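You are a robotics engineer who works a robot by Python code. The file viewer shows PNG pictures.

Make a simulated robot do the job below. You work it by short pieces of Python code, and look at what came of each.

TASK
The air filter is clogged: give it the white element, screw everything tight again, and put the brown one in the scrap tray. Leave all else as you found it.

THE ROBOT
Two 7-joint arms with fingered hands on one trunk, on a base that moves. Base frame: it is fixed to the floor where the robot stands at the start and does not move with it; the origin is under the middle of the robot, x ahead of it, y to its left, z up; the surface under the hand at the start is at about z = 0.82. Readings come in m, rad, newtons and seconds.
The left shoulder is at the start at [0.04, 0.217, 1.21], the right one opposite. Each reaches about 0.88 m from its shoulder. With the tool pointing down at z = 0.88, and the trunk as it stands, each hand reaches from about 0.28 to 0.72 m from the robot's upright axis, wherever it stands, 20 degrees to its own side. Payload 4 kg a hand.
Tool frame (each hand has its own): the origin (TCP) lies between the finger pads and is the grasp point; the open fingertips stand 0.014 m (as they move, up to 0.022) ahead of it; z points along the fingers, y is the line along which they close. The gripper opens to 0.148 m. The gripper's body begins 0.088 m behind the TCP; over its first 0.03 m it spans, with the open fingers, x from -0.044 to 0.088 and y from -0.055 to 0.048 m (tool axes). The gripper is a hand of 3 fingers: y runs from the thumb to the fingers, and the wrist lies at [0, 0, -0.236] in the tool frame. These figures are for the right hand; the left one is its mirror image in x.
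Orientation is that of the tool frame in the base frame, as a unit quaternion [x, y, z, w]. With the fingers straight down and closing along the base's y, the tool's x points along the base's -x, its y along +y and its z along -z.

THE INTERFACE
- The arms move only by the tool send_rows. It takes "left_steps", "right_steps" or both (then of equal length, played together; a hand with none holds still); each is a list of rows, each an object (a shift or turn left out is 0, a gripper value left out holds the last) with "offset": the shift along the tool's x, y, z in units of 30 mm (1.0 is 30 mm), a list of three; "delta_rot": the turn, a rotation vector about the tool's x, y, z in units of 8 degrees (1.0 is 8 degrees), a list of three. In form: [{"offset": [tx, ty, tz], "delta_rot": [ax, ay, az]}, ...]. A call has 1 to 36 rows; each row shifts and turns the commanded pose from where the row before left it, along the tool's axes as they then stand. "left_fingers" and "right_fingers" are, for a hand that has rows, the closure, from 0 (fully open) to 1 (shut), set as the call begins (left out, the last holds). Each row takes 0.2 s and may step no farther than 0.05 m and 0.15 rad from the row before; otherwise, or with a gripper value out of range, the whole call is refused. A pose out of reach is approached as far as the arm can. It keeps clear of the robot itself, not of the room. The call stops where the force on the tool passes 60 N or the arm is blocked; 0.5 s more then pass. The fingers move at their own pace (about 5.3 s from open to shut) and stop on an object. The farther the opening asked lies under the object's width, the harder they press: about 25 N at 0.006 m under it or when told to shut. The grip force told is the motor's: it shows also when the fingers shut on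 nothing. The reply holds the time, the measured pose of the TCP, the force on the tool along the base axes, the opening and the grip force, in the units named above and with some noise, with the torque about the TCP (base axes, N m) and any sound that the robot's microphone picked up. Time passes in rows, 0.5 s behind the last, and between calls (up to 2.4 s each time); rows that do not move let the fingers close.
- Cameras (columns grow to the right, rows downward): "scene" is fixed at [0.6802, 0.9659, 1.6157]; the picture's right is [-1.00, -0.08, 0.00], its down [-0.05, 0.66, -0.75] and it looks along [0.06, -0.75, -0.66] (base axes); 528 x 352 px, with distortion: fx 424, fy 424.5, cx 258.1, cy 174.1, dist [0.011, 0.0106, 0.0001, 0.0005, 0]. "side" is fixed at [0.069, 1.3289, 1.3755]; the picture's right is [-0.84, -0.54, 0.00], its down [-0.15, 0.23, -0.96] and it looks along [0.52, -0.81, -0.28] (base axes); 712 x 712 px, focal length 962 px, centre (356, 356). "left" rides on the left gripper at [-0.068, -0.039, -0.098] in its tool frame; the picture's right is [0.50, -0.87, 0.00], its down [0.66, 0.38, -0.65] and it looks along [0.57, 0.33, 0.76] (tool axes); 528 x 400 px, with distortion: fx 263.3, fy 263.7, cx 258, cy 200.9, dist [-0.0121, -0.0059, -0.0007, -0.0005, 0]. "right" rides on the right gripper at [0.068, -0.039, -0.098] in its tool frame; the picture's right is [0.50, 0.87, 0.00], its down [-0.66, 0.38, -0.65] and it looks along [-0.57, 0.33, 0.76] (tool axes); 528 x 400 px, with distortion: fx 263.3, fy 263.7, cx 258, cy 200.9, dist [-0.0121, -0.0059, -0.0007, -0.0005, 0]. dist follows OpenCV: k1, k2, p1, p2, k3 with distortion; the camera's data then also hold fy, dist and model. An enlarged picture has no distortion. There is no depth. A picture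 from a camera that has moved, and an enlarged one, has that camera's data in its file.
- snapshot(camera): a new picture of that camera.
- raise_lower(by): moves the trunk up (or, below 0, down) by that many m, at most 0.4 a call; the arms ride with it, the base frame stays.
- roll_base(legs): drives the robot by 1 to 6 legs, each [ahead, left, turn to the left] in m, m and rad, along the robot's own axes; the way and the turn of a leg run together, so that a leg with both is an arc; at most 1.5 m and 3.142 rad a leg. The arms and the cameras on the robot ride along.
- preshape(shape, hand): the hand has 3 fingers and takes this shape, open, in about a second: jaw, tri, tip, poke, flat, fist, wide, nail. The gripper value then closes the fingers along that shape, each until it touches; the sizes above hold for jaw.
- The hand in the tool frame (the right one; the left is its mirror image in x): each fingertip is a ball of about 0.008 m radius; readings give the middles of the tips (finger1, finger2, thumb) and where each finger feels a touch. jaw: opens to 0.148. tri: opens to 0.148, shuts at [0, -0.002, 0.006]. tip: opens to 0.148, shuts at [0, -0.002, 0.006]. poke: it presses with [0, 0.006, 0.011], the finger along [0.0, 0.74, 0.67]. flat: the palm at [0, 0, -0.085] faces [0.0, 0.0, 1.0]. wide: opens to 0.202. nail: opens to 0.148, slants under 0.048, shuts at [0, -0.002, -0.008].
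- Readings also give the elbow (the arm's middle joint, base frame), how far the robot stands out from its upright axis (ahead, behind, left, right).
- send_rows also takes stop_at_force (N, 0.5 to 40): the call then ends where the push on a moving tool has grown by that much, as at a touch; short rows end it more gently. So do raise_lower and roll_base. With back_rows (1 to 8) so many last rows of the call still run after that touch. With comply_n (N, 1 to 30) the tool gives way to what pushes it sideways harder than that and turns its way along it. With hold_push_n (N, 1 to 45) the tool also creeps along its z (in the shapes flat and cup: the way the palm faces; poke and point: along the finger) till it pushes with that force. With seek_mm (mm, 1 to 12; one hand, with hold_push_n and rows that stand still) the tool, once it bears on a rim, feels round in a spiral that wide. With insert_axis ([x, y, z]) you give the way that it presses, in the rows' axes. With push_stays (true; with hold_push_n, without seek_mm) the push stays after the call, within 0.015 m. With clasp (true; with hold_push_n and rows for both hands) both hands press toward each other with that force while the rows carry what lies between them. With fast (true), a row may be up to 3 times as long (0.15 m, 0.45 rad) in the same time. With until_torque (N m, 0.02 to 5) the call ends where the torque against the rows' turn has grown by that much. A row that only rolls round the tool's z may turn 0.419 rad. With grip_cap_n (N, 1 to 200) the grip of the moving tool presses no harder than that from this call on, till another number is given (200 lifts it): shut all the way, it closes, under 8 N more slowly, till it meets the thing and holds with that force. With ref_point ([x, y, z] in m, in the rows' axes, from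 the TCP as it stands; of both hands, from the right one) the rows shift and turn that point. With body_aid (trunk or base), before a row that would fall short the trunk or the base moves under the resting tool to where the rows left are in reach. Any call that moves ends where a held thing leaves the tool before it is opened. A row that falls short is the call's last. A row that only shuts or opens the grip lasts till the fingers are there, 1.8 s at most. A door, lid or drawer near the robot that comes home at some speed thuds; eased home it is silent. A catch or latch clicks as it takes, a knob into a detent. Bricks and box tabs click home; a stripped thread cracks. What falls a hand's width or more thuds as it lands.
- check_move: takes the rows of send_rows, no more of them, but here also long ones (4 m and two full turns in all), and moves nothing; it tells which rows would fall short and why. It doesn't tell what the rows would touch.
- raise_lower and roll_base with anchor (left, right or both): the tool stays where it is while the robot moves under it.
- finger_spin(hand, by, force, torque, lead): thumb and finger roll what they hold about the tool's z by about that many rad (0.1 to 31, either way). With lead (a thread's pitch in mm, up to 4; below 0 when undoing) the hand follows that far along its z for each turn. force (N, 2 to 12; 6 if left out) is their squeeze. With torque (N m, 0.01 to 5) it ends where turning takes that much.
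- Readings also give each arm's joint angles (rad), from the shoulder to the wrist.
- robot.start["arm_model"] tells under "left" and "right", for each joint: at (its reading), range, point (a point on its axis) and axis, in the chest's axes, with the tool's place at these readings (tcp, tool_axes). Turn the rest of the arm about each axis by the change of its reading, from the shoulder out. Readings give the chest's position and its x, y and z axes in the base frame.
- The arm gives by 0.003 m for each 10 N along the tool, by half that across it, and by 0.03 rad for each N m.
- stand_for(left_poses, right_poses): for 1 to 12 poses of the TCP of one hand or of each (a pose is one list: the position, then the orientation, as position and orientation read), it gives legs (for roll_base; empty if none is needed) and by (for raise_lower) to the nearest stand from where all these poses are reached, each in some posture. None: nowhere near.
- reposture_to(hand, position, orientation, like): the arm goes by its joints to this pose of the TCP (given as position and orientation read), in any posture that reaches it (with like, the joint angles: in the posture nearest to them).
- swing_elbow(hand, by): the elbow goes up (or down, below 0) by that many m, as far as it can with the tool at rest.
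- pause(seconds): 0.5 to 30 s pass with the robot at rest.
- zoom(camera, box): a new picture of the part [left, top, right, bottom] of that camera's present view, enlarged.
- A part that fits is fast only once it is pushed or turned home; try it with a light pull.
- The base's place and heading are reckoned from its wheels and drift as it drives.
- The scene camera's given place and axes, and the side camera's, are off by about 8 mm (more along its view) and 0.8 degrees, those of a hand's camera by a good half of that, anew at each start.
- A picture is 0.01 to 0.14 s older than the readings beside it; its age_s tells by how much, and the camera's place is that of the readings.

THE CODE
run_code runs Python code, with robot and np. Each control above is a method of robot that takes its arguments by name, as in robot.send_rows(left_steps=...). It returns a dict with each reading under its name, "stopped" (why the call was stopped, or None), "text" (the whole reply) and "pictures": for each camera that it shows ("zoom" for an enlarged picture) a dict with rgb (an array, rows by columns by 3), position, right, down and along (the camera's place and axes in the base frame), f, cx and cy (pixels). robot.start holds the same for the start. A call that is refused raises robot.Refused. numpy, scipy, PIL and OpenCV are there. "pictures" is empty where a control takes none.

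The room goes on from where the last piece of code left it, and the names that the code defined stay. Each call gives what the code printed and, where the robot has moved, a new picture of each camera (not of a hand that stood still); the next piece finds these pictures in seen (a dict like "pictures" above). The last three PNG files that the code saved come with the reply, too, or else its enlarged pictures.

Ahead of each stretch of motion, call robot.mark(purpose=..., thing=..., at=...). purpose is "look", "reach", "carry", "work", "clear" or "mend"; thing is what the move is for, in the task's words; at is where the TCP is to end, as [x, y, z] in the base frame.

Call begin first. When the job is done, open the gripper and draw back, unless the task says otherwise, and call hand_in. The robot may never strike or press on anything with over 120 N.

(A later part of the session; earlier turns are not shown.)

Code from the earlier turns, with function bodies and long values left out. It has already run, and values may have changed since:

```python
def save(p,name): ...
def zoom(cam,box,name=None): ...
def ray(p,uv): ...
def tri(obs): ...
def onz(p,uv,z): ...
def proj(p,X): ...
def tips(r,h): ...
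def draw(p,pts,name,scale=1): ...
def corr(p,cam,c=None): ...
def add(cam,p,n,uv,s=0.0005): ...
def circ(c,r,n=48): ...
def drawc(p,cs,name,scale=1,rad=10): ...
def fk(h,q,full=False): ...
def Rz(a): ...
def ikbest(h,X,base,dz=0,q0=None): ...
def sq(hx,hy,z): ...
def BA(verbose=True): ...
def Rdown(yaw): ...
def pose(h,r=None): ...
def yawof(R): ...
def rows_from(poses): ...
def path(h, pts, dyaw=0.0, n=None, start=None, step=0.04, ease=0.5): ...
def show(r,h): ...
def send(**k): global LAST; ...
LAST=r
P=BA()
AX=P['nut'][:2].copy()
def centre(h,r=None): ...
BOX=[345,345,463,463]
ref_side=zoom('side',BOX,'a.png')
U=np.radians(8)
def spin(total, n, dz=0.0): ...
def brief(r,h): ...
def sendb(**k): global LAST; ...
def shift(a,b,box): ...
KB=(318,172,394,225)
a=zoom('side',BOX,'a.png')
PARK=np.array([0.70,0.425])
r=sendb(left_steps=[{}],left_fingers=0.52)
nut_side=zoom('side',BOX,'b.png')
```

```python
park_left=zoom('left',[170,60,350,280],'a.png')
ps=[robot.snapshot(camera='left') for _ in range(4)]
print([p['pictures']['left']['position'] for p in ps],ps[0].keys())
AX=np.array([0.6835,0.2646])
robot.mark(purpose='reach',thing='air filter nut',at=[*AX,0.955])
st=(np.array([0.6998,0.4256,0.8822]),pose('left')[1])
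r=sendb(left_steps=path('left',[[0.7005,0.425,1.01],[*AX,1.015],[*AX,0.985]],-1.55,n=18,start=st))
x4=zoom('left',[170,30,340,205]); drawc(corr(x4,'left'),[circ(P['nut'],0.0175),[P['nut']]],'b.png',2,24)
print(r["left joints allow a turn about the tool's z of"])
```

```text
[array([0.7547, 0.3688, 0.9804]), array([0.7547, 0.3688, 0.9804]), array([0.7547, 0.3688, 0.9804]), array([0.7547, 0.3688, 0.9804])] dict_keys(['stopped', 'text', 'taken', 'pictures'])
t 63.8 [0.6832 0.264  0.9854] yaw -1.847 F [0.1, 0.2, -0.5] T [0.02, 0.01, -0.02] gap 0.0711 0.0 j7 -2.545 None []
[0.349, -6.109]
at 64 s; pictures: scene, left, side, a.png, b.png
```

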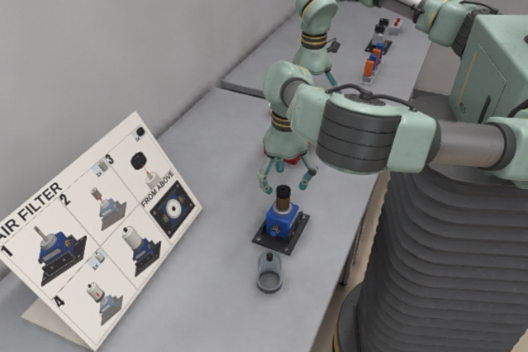

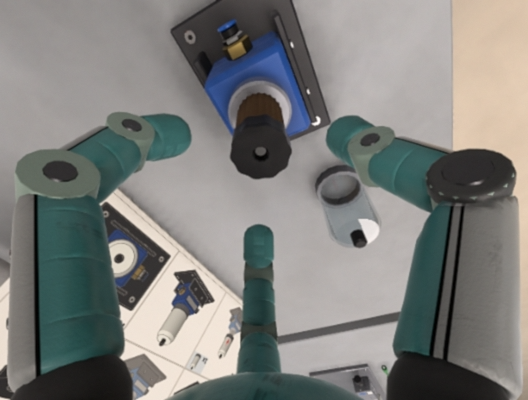

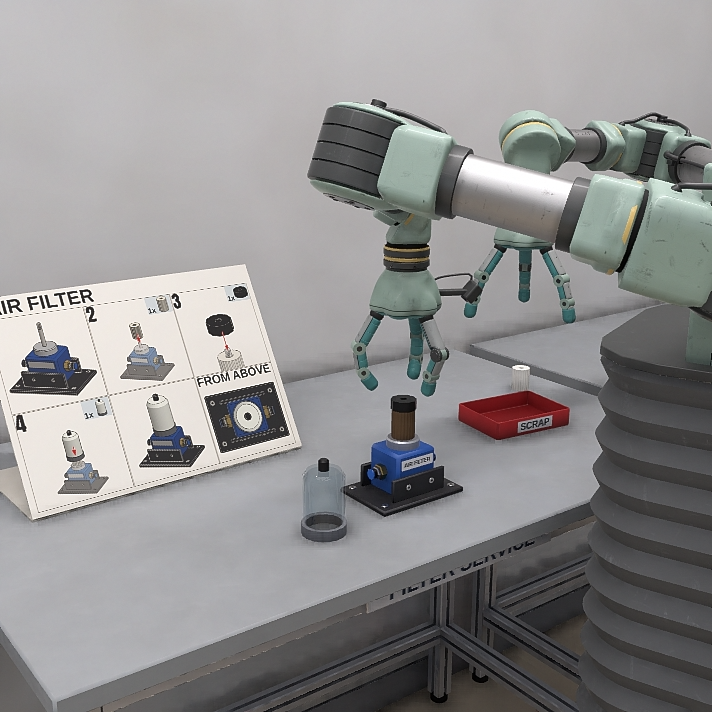

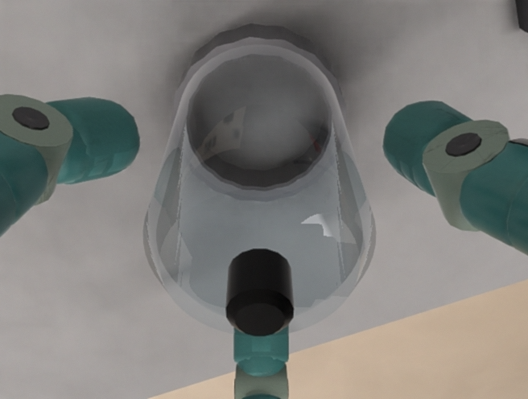

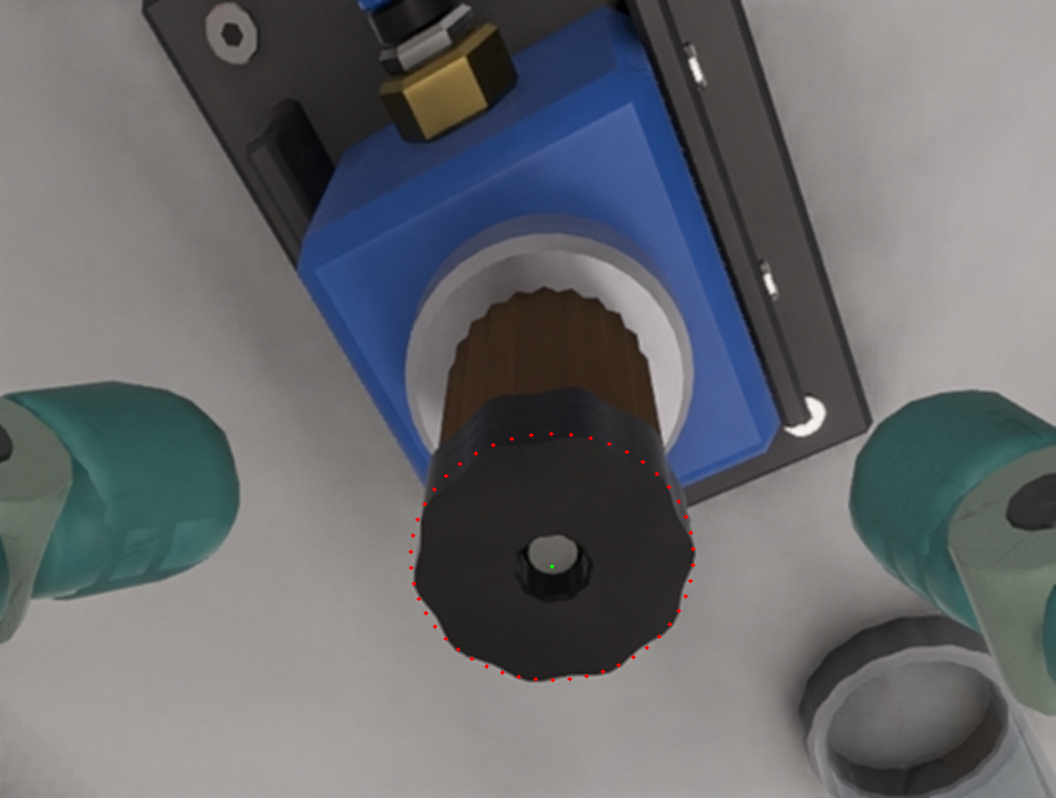

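```python
st=(np.array([*AX,0.9852]),pose('left')[1])
r=sendb(left_steps=path('left',[[*AX,0.9548]],-0.05,n=4,start=st),left_fingers=0.68)
r=sendb(left_steps=[{}]*4,left_fingers=1.0);print(centre('left'),r.get('left_touch'))
nut_grip_side=zoom('side',BOX,'a.png')
nut_grip_left=zoom('left',[190,115,330,255],'b.png')
assert r['left_gripper_force']>15
robot.mark(purpose='work',thing='air filter nut (unscrew)',at=[*AX,0.96])
NT=0
for k in range(3):
    r=sendb(left_steps=spin(-0.08,1));NT+=0.08
zoom('left',[190,115,330,255],'c.png');
```

```text
t 65.1 [0.6832 0.2632 0.9538] yaw -1.895 F [0.1, -0.1, 0.4] T [0.02, 0.03, -0.05] gap 0.0476 0.1 j7 -2.552 None []
t 66.8 [0.684  0.2629 0.9537] yaw -1.892 F [-0.57, -0.43, 0.23] T [0.02, 0.0, 0.04] gap 0.0301 17.4 j7 -2.55 None []
(array([ 0.0022, -0.0014,  0.006 ]), np.float64(0.02252759606408642), array([0.6833, 0.2654, 0.9477])) [[-0.0141, 0.0069, 0.0044], [0.0161, 0.0084, 0.0061], [0.001, -0.0185, 0.0056]]
t 67.7 [0.6844 0.2634 0.9537] yaw -1.819 F [1.6, -0.8, -0.2] T [0.01, 0.02, -0.04] gap 0.0301 20.1 j7 -2.478 None []
t 69.1 [0.6844 0.2633 0.9535] yaw -1.742 F [1.9, -1.8, 0.7] T [0.04, -0.02, -0.04] gap 0.0307 25.0 j7 -2.403 None []
t 69.8 [0.6838 0.2634 0.9535] yaw -1.668 F [2.6, -1.7, 0.2] T [0.02, -0.01, -0.04] gap 0.0306 24.9 j7 -2.33 None []
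at 70 s; pictures: scene, left, side, a.png, b.png, c.png
```

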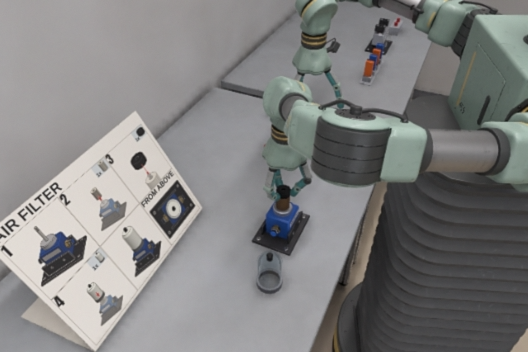

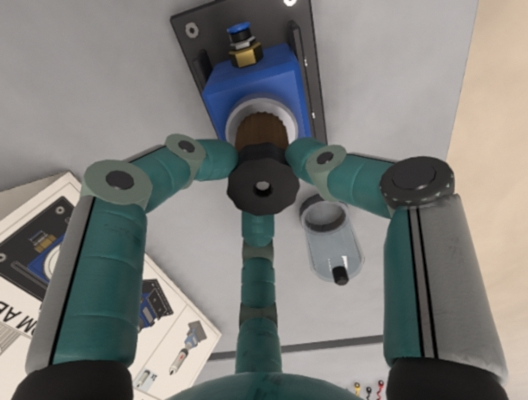

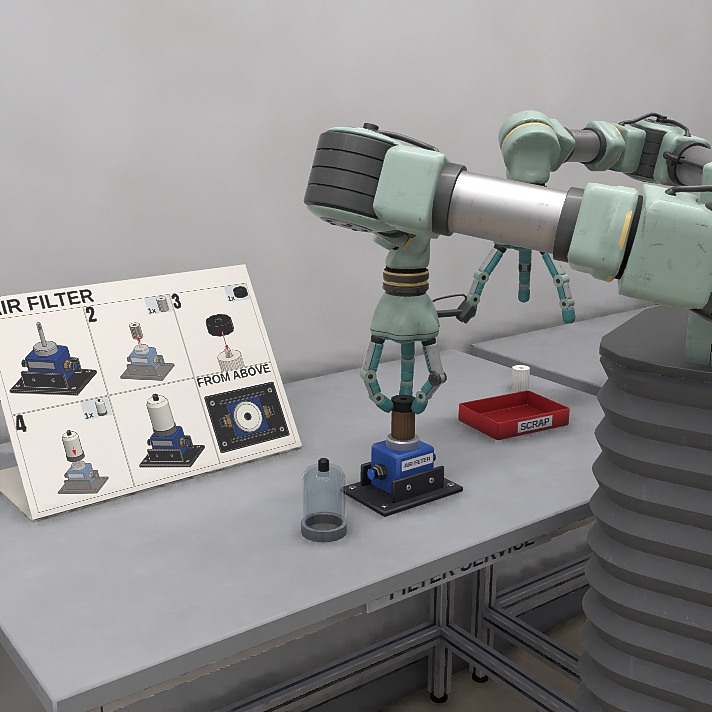

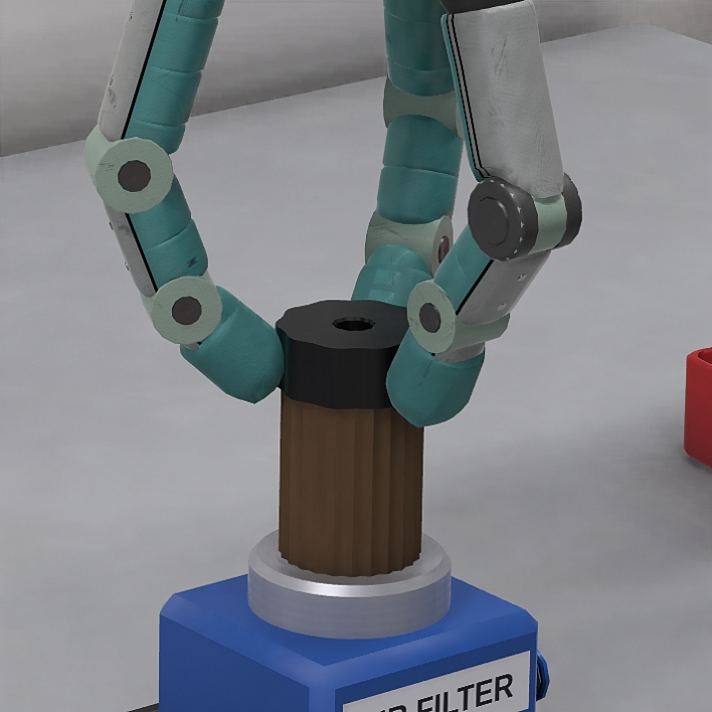

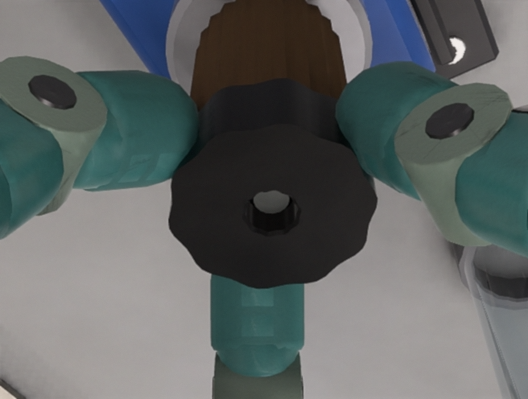

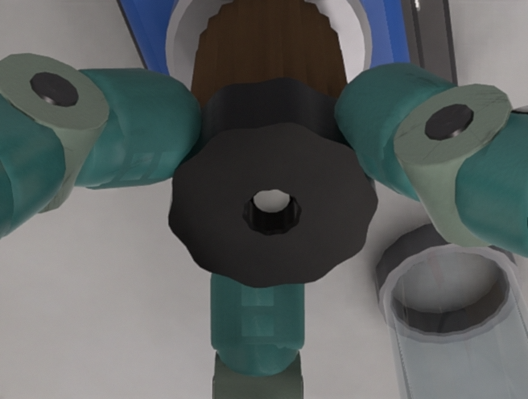

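```python
def intool(h,X):
    p,R=pose(h);return R.T@(np.array(X)-p)
LB=[190,115,330,255]
c=zoom('left',LB);X=onz(corr(c,'left'),(271,212),0.9566);ct=intool('left',X);print(X,ct,centre('left'))
ref=[float(ct[0]),float(ct[1]),0.0]
try:
    r=send(left_steps=spin(-5.65,14,-0.0014),ref_point=ref);NT+=5.65
    a=zoom('side',BOX,'a.png')
    NB=(320,295,395,340)
    print(shift(nut_side,a,NB));print(centre('left'))
    zoom('left',LB,'b.png')
except robot.Refused as e: print(e)
```

```text
[0.6838 0.2646 0.9566] [ 0.0012 -0.0002 -0.0031] (array([ 0.0021, -0.0014,  0.0047]), np.float64(0.022199731401876414), array([0.6827, 0.2656, 0.9488]))
t 73.3 stopped None | pos [0.6838 0.2622 0.9568] yaw -2.290 z [-0.0002 -0.0045 -1.    ]
   left_ft_force: [0.9, -3.7, -1.0]
   left_wrist_torque: [-0.02, -0.04, -0.05]
   left_finger_gap: 0.0301
   left_gripper_force: 25.2
   left_shape: tri
   left_fingertips: [[-0.0186, 0.0093, 0.006], [0.0204, 0.0103, 0.0047], [-0.0002, -0.0235, 0.0062]]
   left_touch: [[-0.0136, 0.006, 0.0052], [0.0166, 0.0081, 0.0048], [0.0008, -0.0186, 0.0055]]
   left_joint angles: [1.295, 0.351, -1.234, 1.756, -2.656, 2.332, 2.878]
   left joints allow a turn about the tool's z of: [6.283, -0.175]
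   chest position: [0.2099, 0.1985, 1.2098]
(array([-10.0054, 295.793 ]), np.float32(0.7894679))
(array([ 0.0012, -0.0012,  0.0056]), np.float64(0.022378418891922762), array([0.6837, 0.2638, 0.9512]))
at 73 s; pictures: scene, left, side, a.png, b.png
```

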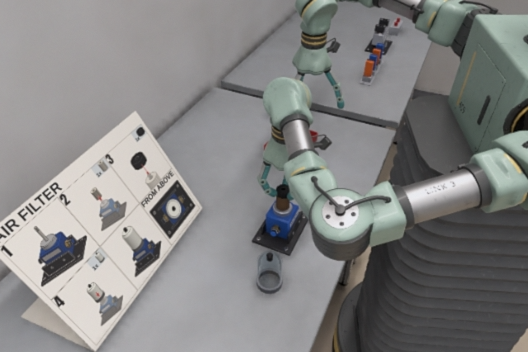

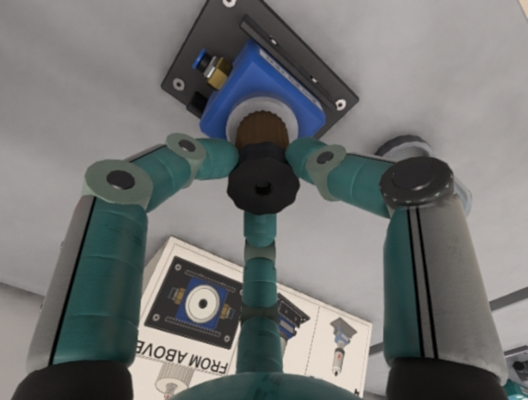

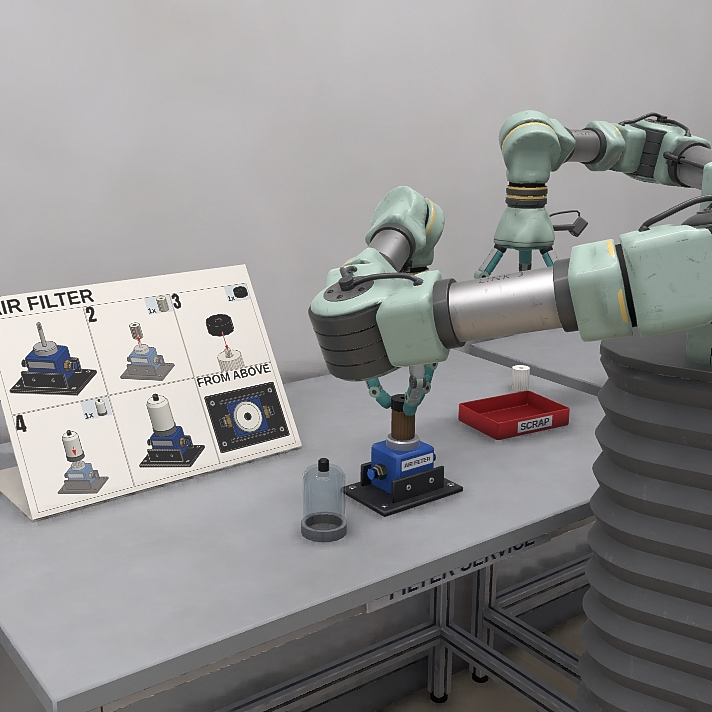

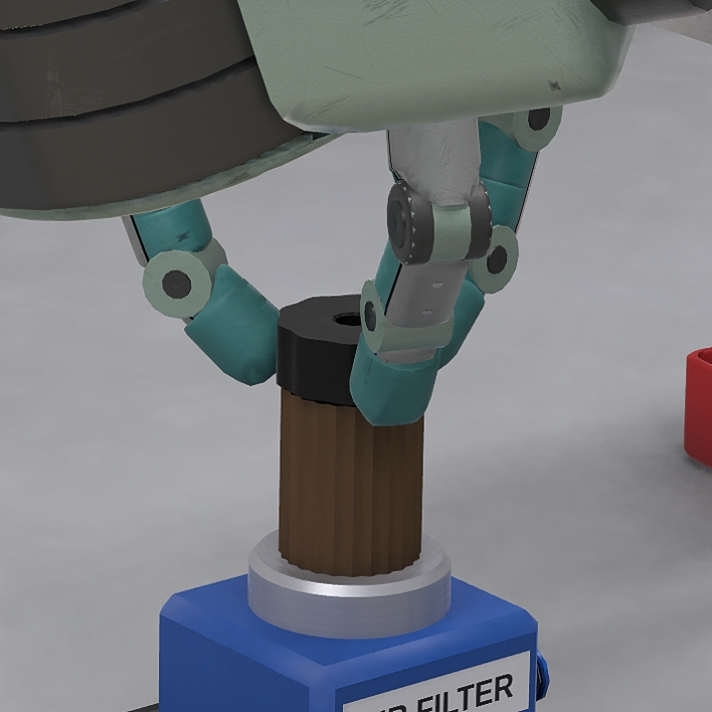

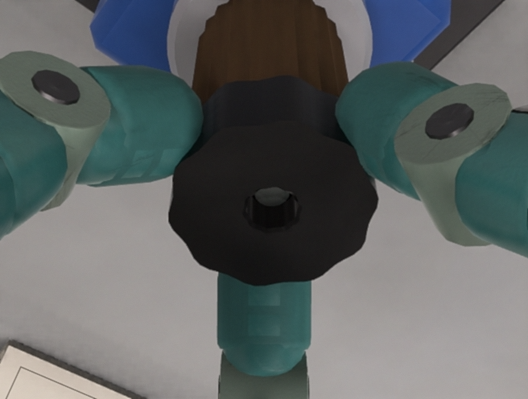

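```python
def nut_top(a,cols=(322,348)):
    g=np.asarray(a['rgb']).astype(float).max(2)[200:345,cols[0]:cols[1]]
    ys=[]
    for c in g.T:
        k=np.where(c<85)[0]
        if len(k)==0 or k[0]==0: continue
        k=k[0];ys.append(200+k-1+(c[k-1]-85)/(c[k-1]-c[k]))
    return np.mean(ys)
y_seat=nut_top(nut_side)
def rise(name=None):
    a=zoom('side',BOX,name);return (y_seat-nut_top(a))*0.2335
print(y_seat,rise(),NT/2/np.pi)
def spinw(h,total,n,d):
    # roll about the tool's z while shifting by d (base axes)
    p,R=pose(h);rows=[]
    for k in range(n):
        Rk=R@Rz(total*k/n)
        rows.append({'delta_rot':[0,0,total/n/U],'offset':(Rk.T@np.array(d)/n/0.03).tolist()})
    return rows
def undo_stroke(d):
    global NT
    r=sendb(left_steps=[{}],left_fingers=0.69)
    assert r['left_finger_gap']>0.040
    r=sendb(left_steps=spinw('left',5.85,14,d))
    r=sendb(left_steps=[{}]*2,left_fingers=1.0,grip_cap_n=16);print(centre('left'))
    assert r['left_gripper_force']>8
    r=sendb(left_steps=spin(-5.85,14,-0.0019));NT+=5.85
    assert not r['stopped']
    h=rise('a.png');print('rise',h,'turns',NT/2/np.pi);zoom('left',LB,'b.png')
    return h
h=undo_stroke([-0.0003,0.0012,-0.0004])
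```

```text
300.1318992790301 1.0200752629108936 0.9374226148112637
t 74.9 [0.683  0.264  0.9561] yaw -2.292 F [0.02, -1.05, -1.65] T [-0.02, -0.01, 0.03] gap 0.0458 0.0 j7 2.873 None []
t 78.4 [0.6823 0.2658 0.9544] yaw -1.859 F [0.0, 0.1, -0.2] T [-0.01, 0.03, 0.01] gap 0.0458 0.1 j7 -2.517 None []
t 79.8 [0.6831 0.2649 0.9541] yaw -1.859 F [-0.11, -0.01, 0.27] T [0.02, 0.0, -0.02] gap 0.0311 16.0 j7 -2.517 None []
(array([0.001 , 0.0001, 0.0053]), np.float64(0.02275049464990907), array([0.6835, 0.2658, 0.9488]))
t 83.3 [0.6844 0.2656 0.9555] yaw -2.292 F [-2.0, -1.5, -2.2] T [-0.02, 0.03, 0.01] gap 0.031 16.0 j7 2.889 None []
rise 2.3135230352374347 turns 1.8684790318988513
at 83 s; pictures: scene, side, a.png, b.png
```

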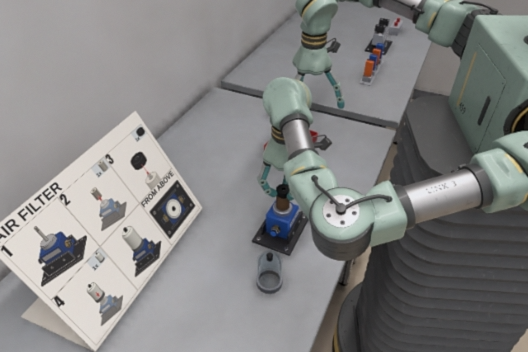

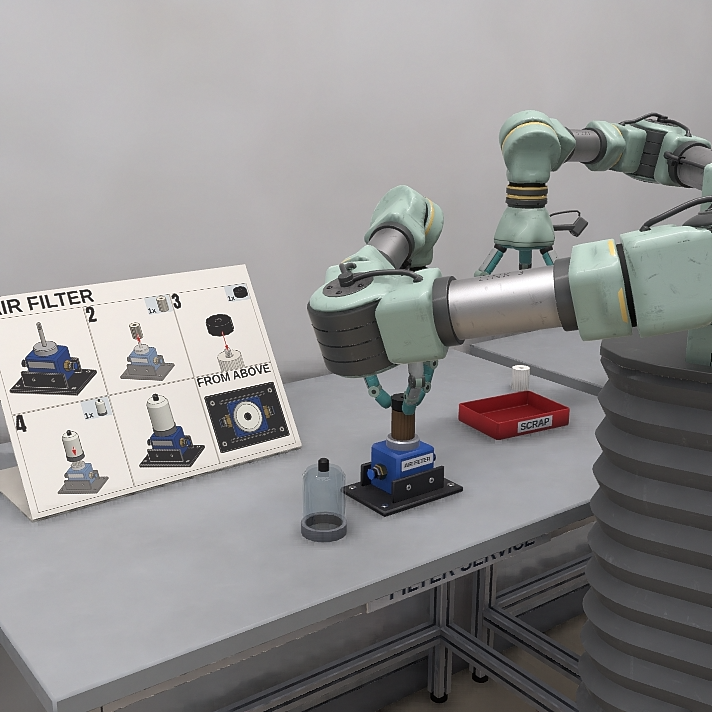

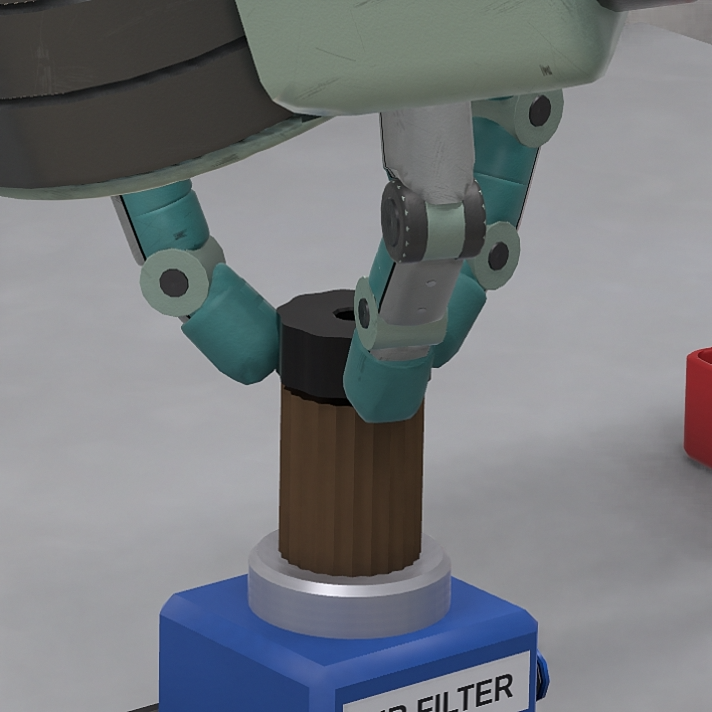

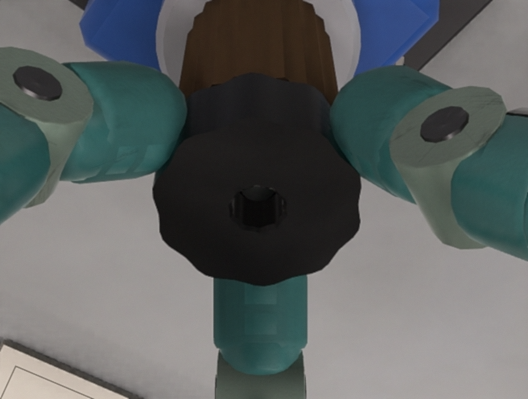

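```python
def undo_stroke(d):
    global NT
    r=sendb(left_steps=[{}],left_fingers=0.70)
    assert r['left_finger_gap']>0.040
    r=sendb(left_steps=spinw('left',5.85,14,d))
    r=sendb(left_steps=[{}]*2,left_fingers=1.0,grip_cap_n=16);print(centre('left'))
    assert r['left_gripper_force']>8
    r=sendb(left_steps=spin(-5.85,14,-0.0024));NT+=5.85
    assert not r['stopped']
    h=rise('a.png');print('rise',h,'turns',NT/2/np.pi,'expected',NT/2/np.pi*1.25);zoom('left',LB,'b.png')
    return h-NT/2/np.pi*1.25
for k in range(2):
    e=undo_stroke([0,0,-0.0007 if k==0 else -0.0012])
    if abs(e)>0.5 or LAST['left_ft_force'][2]>-1.0: break
```

```text
t 84.9 [0.6845 0.2659 0.9552] yaw -2.292 F [-0.62, -0.44, -0.39] T [-0.01, 0.01, 0.01] gap 0.0437 0.1 j7 2.89 None []
t 88.5 [0.6826 0.2644 0.9565] yaw -1.865 F [0.1, -0.4, 0.3] T [-0.03, 0.01, 0.0] gap 0.0441 0.1 j7 -2.524 None []
t 89.8 [0.6828 0.2644 0.9563] yaw -1.863 F [0.24, -0.08, 0.34] T [0.01, -0.02, 0.0] gap 0.03 10.8 j7 -2.522 None []
(array([ 0.0004, -0.0003,  0.0056]), np.float64(0.022200908918653964), array([0.6826, 0.2648, 0.9507]))
t 93.3 [0.6823 0.2647 0.9574] yaw -2.292 F [2.6, -1.9, -3.3] T [0.02, -0.02, -0.04] gap 0.0299 16.2 j7 2.932 None []
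rise 3.4309235949599928 turns 2.7995354489864392 expected 3.499419311233049
t 94.4 [0.6822 0.2649 0.9599] yaw -2.294 F [1.05, -0.47, -2.18] T [0.0, 0.02, 0.0] gap 0.0439 0.1 j7 2.929 None []
t 97.9 [0.6833 0.266  0.9583] yaw -1.857 F [-0.2, -0.6, -0.2] T [0.01, 0.0, 0.01] gap 0.0444 0.1 j7 -2.515 None []
t 99.4 [0.6836 0.2657 0.9582] yaw -1.857 F [0.44, -0.68, 0.16] T [-0.03, -0.02, 0.01] gap 0.0297 11.1 j7 -2.515 None []
(array([-0.0007,  0.0004,  0.0052]), np.float64(0.022340983520238354), array([0.6838, 0.2649, 0.953 ]))
t 102.9 [0.6828 0.2646 0.9608] yaw -2.292 F [1.8, -0.6, -4.7] T [-0.03, -0.02, -0.05] gap 0.0303 16.1 j7 2.939 None []
rise 4.4588197391636575 turns 3.7305918660740263 expected 4.663239832592533
at 103 s; pictures: scene, left, side, a.png, b.png
```

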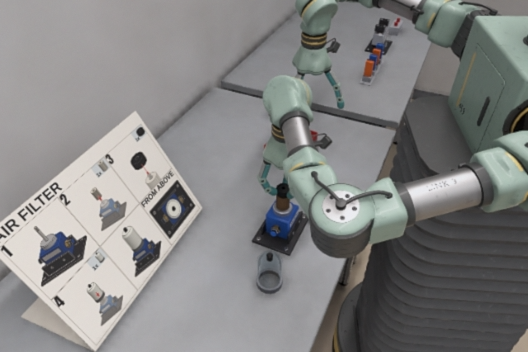

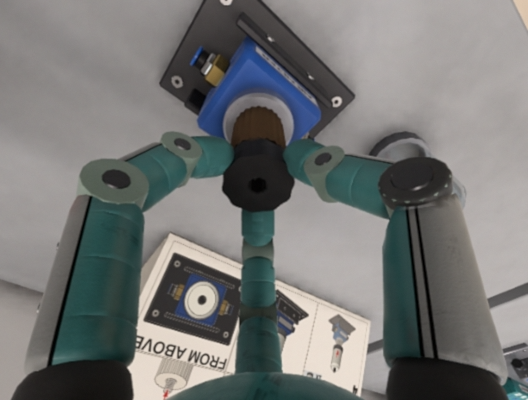

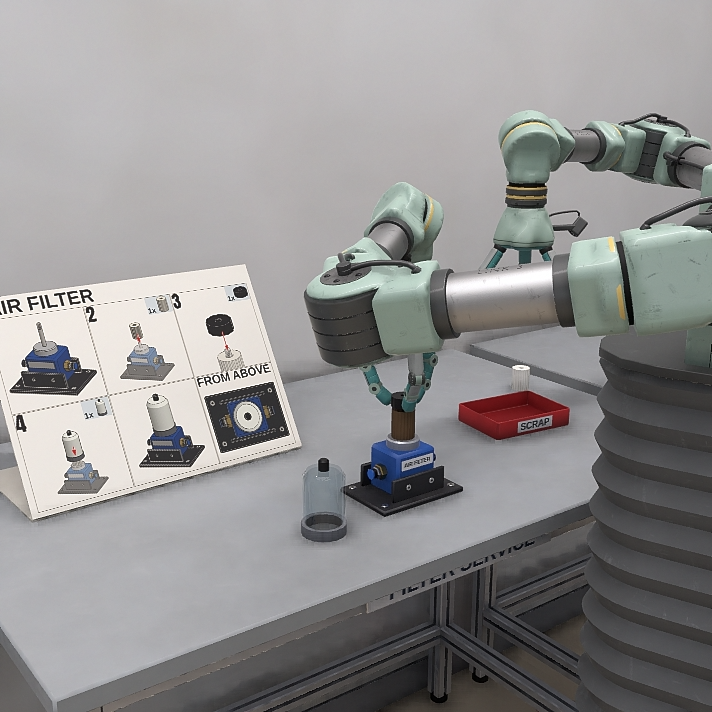

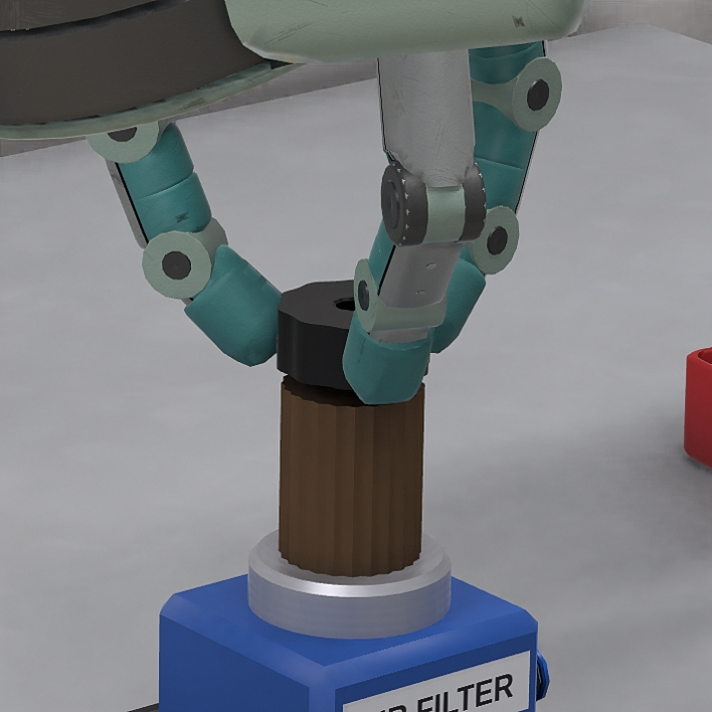

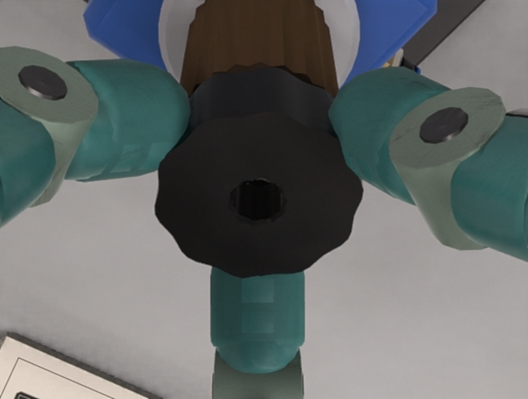

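```python
for k in range(3):
    e=undo_stroke([0,0,-0.002 if k==0 else -0.0013])
    if abs(e)>0.5 or LAST['left_ft_force'][2]>-1.5: break
```

```text
t 104.5 [0.6828 0.2647 0.9604] yaw -2.292 F [0.42, 0.02, -0.09] T [-0.04, -0.02, 0.01] gap 0.0453 0.0 j7 2.936 None []
t 108.0 [0.6814 0.265  0.9599] yaw -1.860 F [-0.5, 0.4, 0.1] T [0.0, 0.02, 0.01] gap 0.0459 0.1 j7 -2.517 None []
t 109.3 [0.6828 0.2654 0.9592] yaw -1.857 F [0.13, 0.01, 0.48] T [0.04, 0.03, 0.04] gap 0.0316 10.9 j7 -2.515 None []
(array([0.0003, 0.    , 0.0053]), np.float64(0.02262735160824457), array([0.6829, 0.2656, 0.9539]))
t 112.8 [0.6827 0.2656 0.9621] yaw -2.294 F [0.4, 0.5, 0.1] T [0.0, -0.02, 0.04] gap 0.0312 11.0 j7 2.958 None []
rise 7.717241411290009 turns 4.661648283161615 expected 5.827060353952018
at 113 s; pictures: scene, side, a.png, b.png
```

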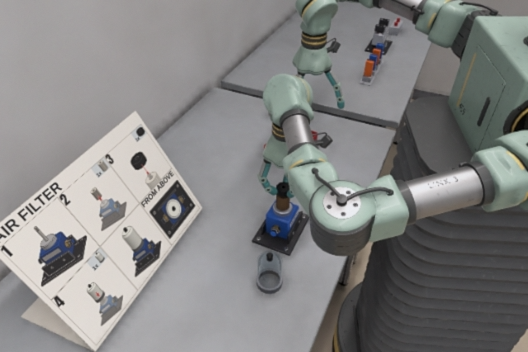

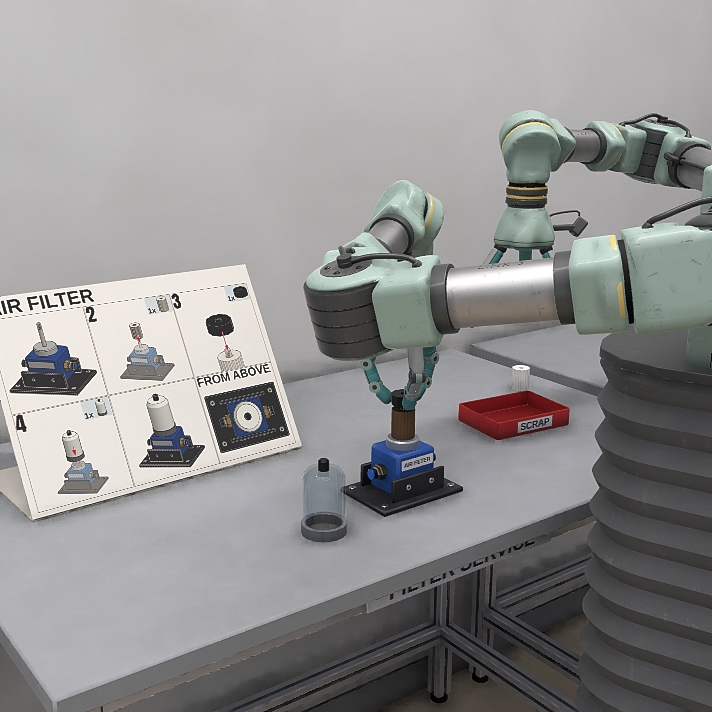

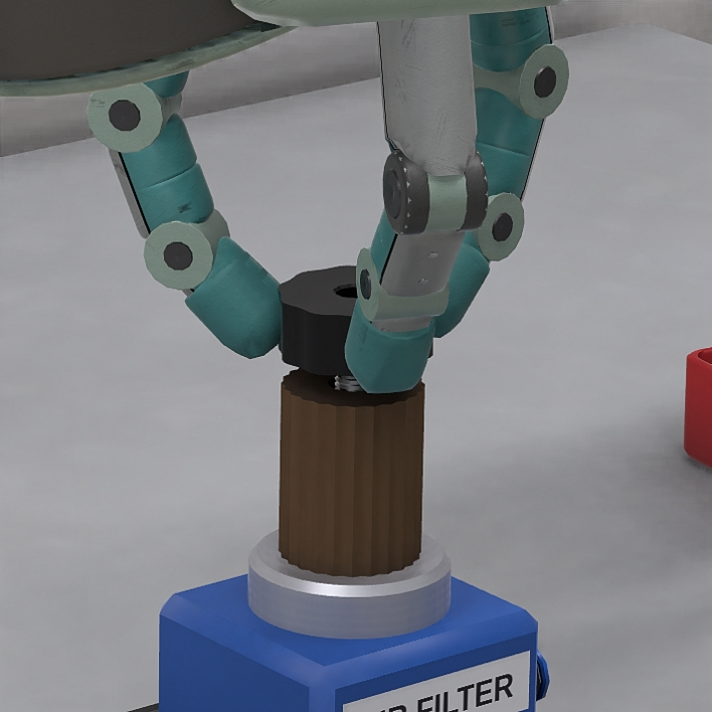

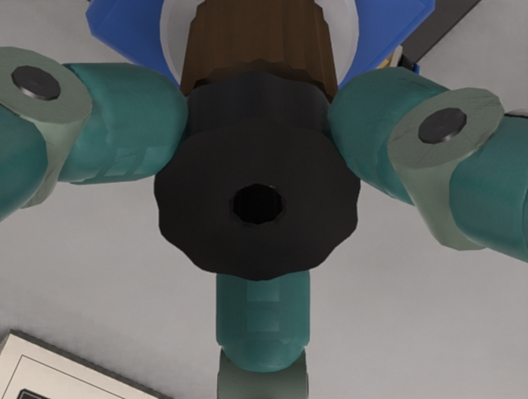

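```python
NUT_OFF=dict(pose=pose('left'),side=zoom('side',BOX),left=zoom('left',LB),right=zoom('right',[295,225,395,325]),c=centre('left'),q=LAST['left_joint angles'])
WAIT=[0.72,0.49,1.02]
robot.mark(purpose='carry',thing='air filter nut (hold aside)',at=WAIT)
r=sendb(left_steps=spin(0,3,-0.008)+spin(0,2,-0.017))
a=zoom('left',LB,'b.png');print(shift(NUT_OFF['left'],a,(170,150,345,290)),centre('left'))
stud_side=zoom('side',BOX,'a.png');stud_right=zoom('right',[295,225,395,325],'c.png')
```

```text
t 114.4 [0.6827 0.2666 0.9884] yaw -2.295 F [0.6, -0.2, 0.2] T [-0.03, -0.01, -0.03] gap 0.0321 11.2 j7 2.946 None []
(array([ 0.3961, -0.2205]), np.float32(0.9968757)) (array([-0.0005, -0.0004,  0.0054]), np.float64(0.022194992757184367), array([0.6821, 0.2665, 0.983 ]))
at 114 s; pictures: scene, left, side, b.png, a.png, c.png
```

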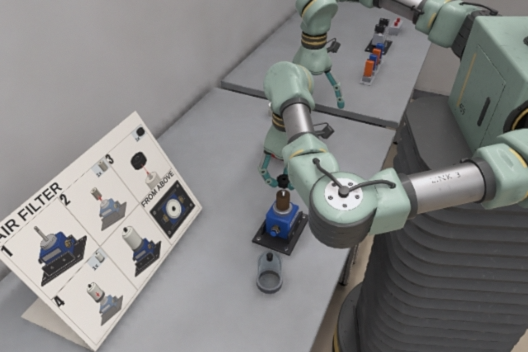

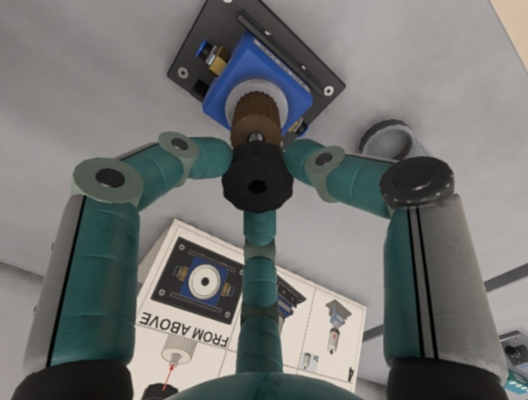

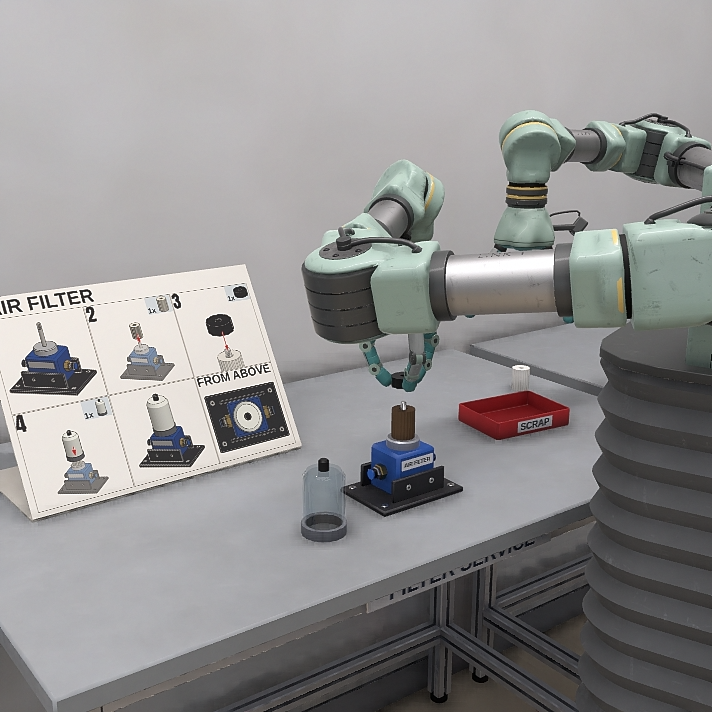

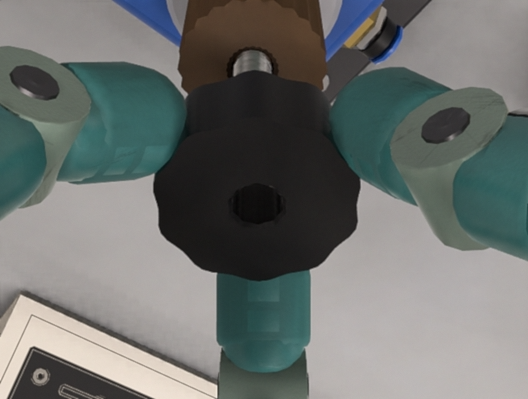

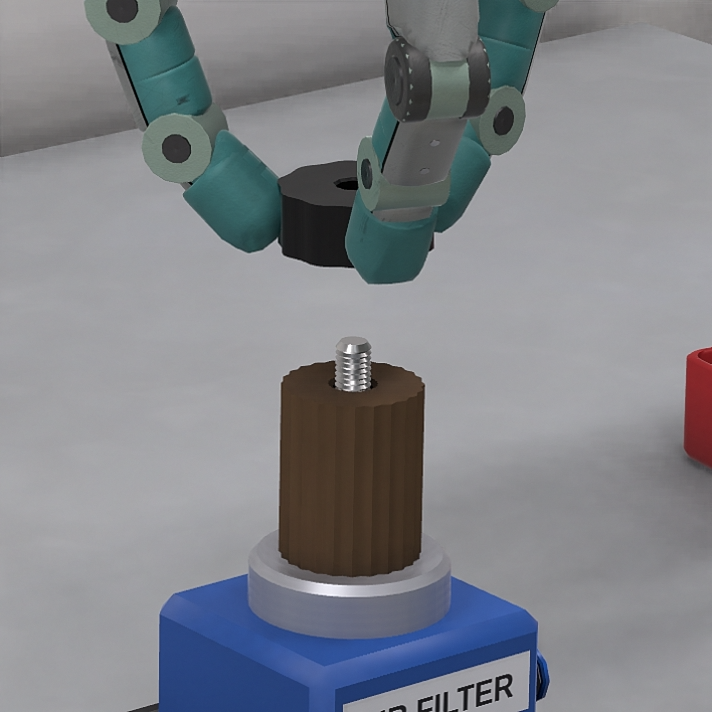

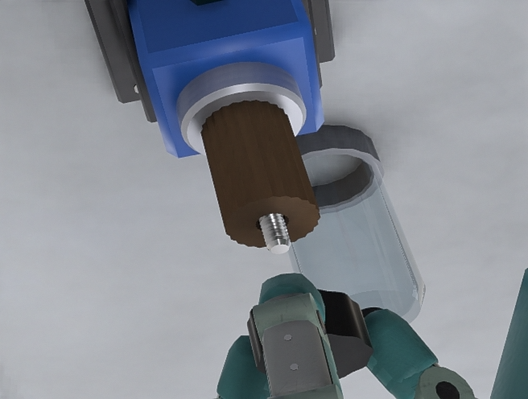

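```python
WAIT=[0.72,0.51,1.02]
STUD=tri([(corr(stud_side,'side'),(353.5,341)),(corr(stud_right,'right'),(280,248.5))]);print(STUD)
L=path('left',[WAIT],0,n=10)+[{}]*4
Rr=[{}]*2+path('right',[[*AX,1.04],[*AX,0.99]],0.0,n=12)
t=robot.check_move(left_steps=L,right_steps=Rr)['text'];print(t)
assert t.startswith('every')
robot.mark(purpose='reach',thing='brown element',at=[*AX,0.935])
r=send(left_steps=L,right_steps=Rr,right_fingers=0.64)
a=zoom('left',LB,'b.png');print(shift(NUT_OFF['left'],a,(170,150,345,290)),centre('left'))
x5=zoom('right',[170,30,340,205]); drawc(corr(x5,'right'),[circ([*AX,0.9426],0.016),[[*AX,0.952]],circ([*AX,0.9026],0.0225)],'c.png',2,24)
zoom('side',BOX,'a.png');
```

```text
(array([0.6828, 0.2656, 0.9534]), array([0.0003, 0.0003]))
every row is in reach
left fingertips at the last pose, as now bent (base frame): [[0.714, 0.487, 1.015], [0.74, 0.516, 1.014], [0.702, 0.524, 1.015]]
right fingertips at the last pose, as now bent (base frame): [[0.603, 0.278, 0.984], [0.736, 0.327, 0.984], [0.712, 0.187, 0.984]]
t 118.7 stopped None | pos [0.7193 0.5115 1.0195] yaw -2.288 z [ 0.001   0.0026 -1.    ]
   left_ft_force: [0.6, 0.2, 1.1]
   left_wrist_torque: [-0.01, 0.03, 0.01]
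   left_finger_gap: 0.032
   left_gripper_force: 11.1
   left_shape: tri
   left_fingertips: [[-0.0199, 0.0103, 0.0051], [0.0187, 0.0108, 0.0059], [-0.0002, -0.0226, 0.0053]]
   left_touch: [[-0.0156, 0.0078, 0.0054], [0.0148, 0.0085, 0.0068], [0.0002, -0.0166, 0.0047]]
   left_joint angles: [1.534, 0.864, -1.351, 1.651, -2.361, 2.201, 2.419]
   left joints allow a turn about the tool's z of: [5.585, -0.873]
   right joints allow a turn about the tool's z of: [1.396, -5.061]
   chest position: [0.2095, 0.2014, 1.2064]
t 118.7 stopped None | pos [0.6831 0.2647 0.9898] yaw 0.356 z [-0.0023  0.0016 -1.    ]
   right_ft_force: [0.3, -0.8, -0.1]
   right_wrist_torque: [0.02, -0.02, -0.02]
   right_finger_gap: 0.0543
   right_gripper_force: 0.0
   right_shape: jaw
   right_fingertips: [[0.0305, 0.0182, 0.0059], [-0.0295, 0.0179, 0.0056], [0.0005, -0.0351, 0.0065]]
   right_joint angles: [1.627, 0.068, -1.583, 1.494, -2.128, 1.901, 2.039]
   left joints allow a turn about the tool's z of: [5.585, -0.873]
   right joints allow a turn about the tool's z of: [1.396, -5.061]
   chest position: [0.2095, 0.2014, 1.2064]
(array([-0.5557, -1.1627]), np.float32(0.9895927)) (array([-0.0005, -0.0004,  0.0054]), np.float64(0.022194992757184367), array([0.7187, 0.5114, 1.0141]))
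at 119 s; pictures: scene, right, left, side, b.png, c.png, a.png
```

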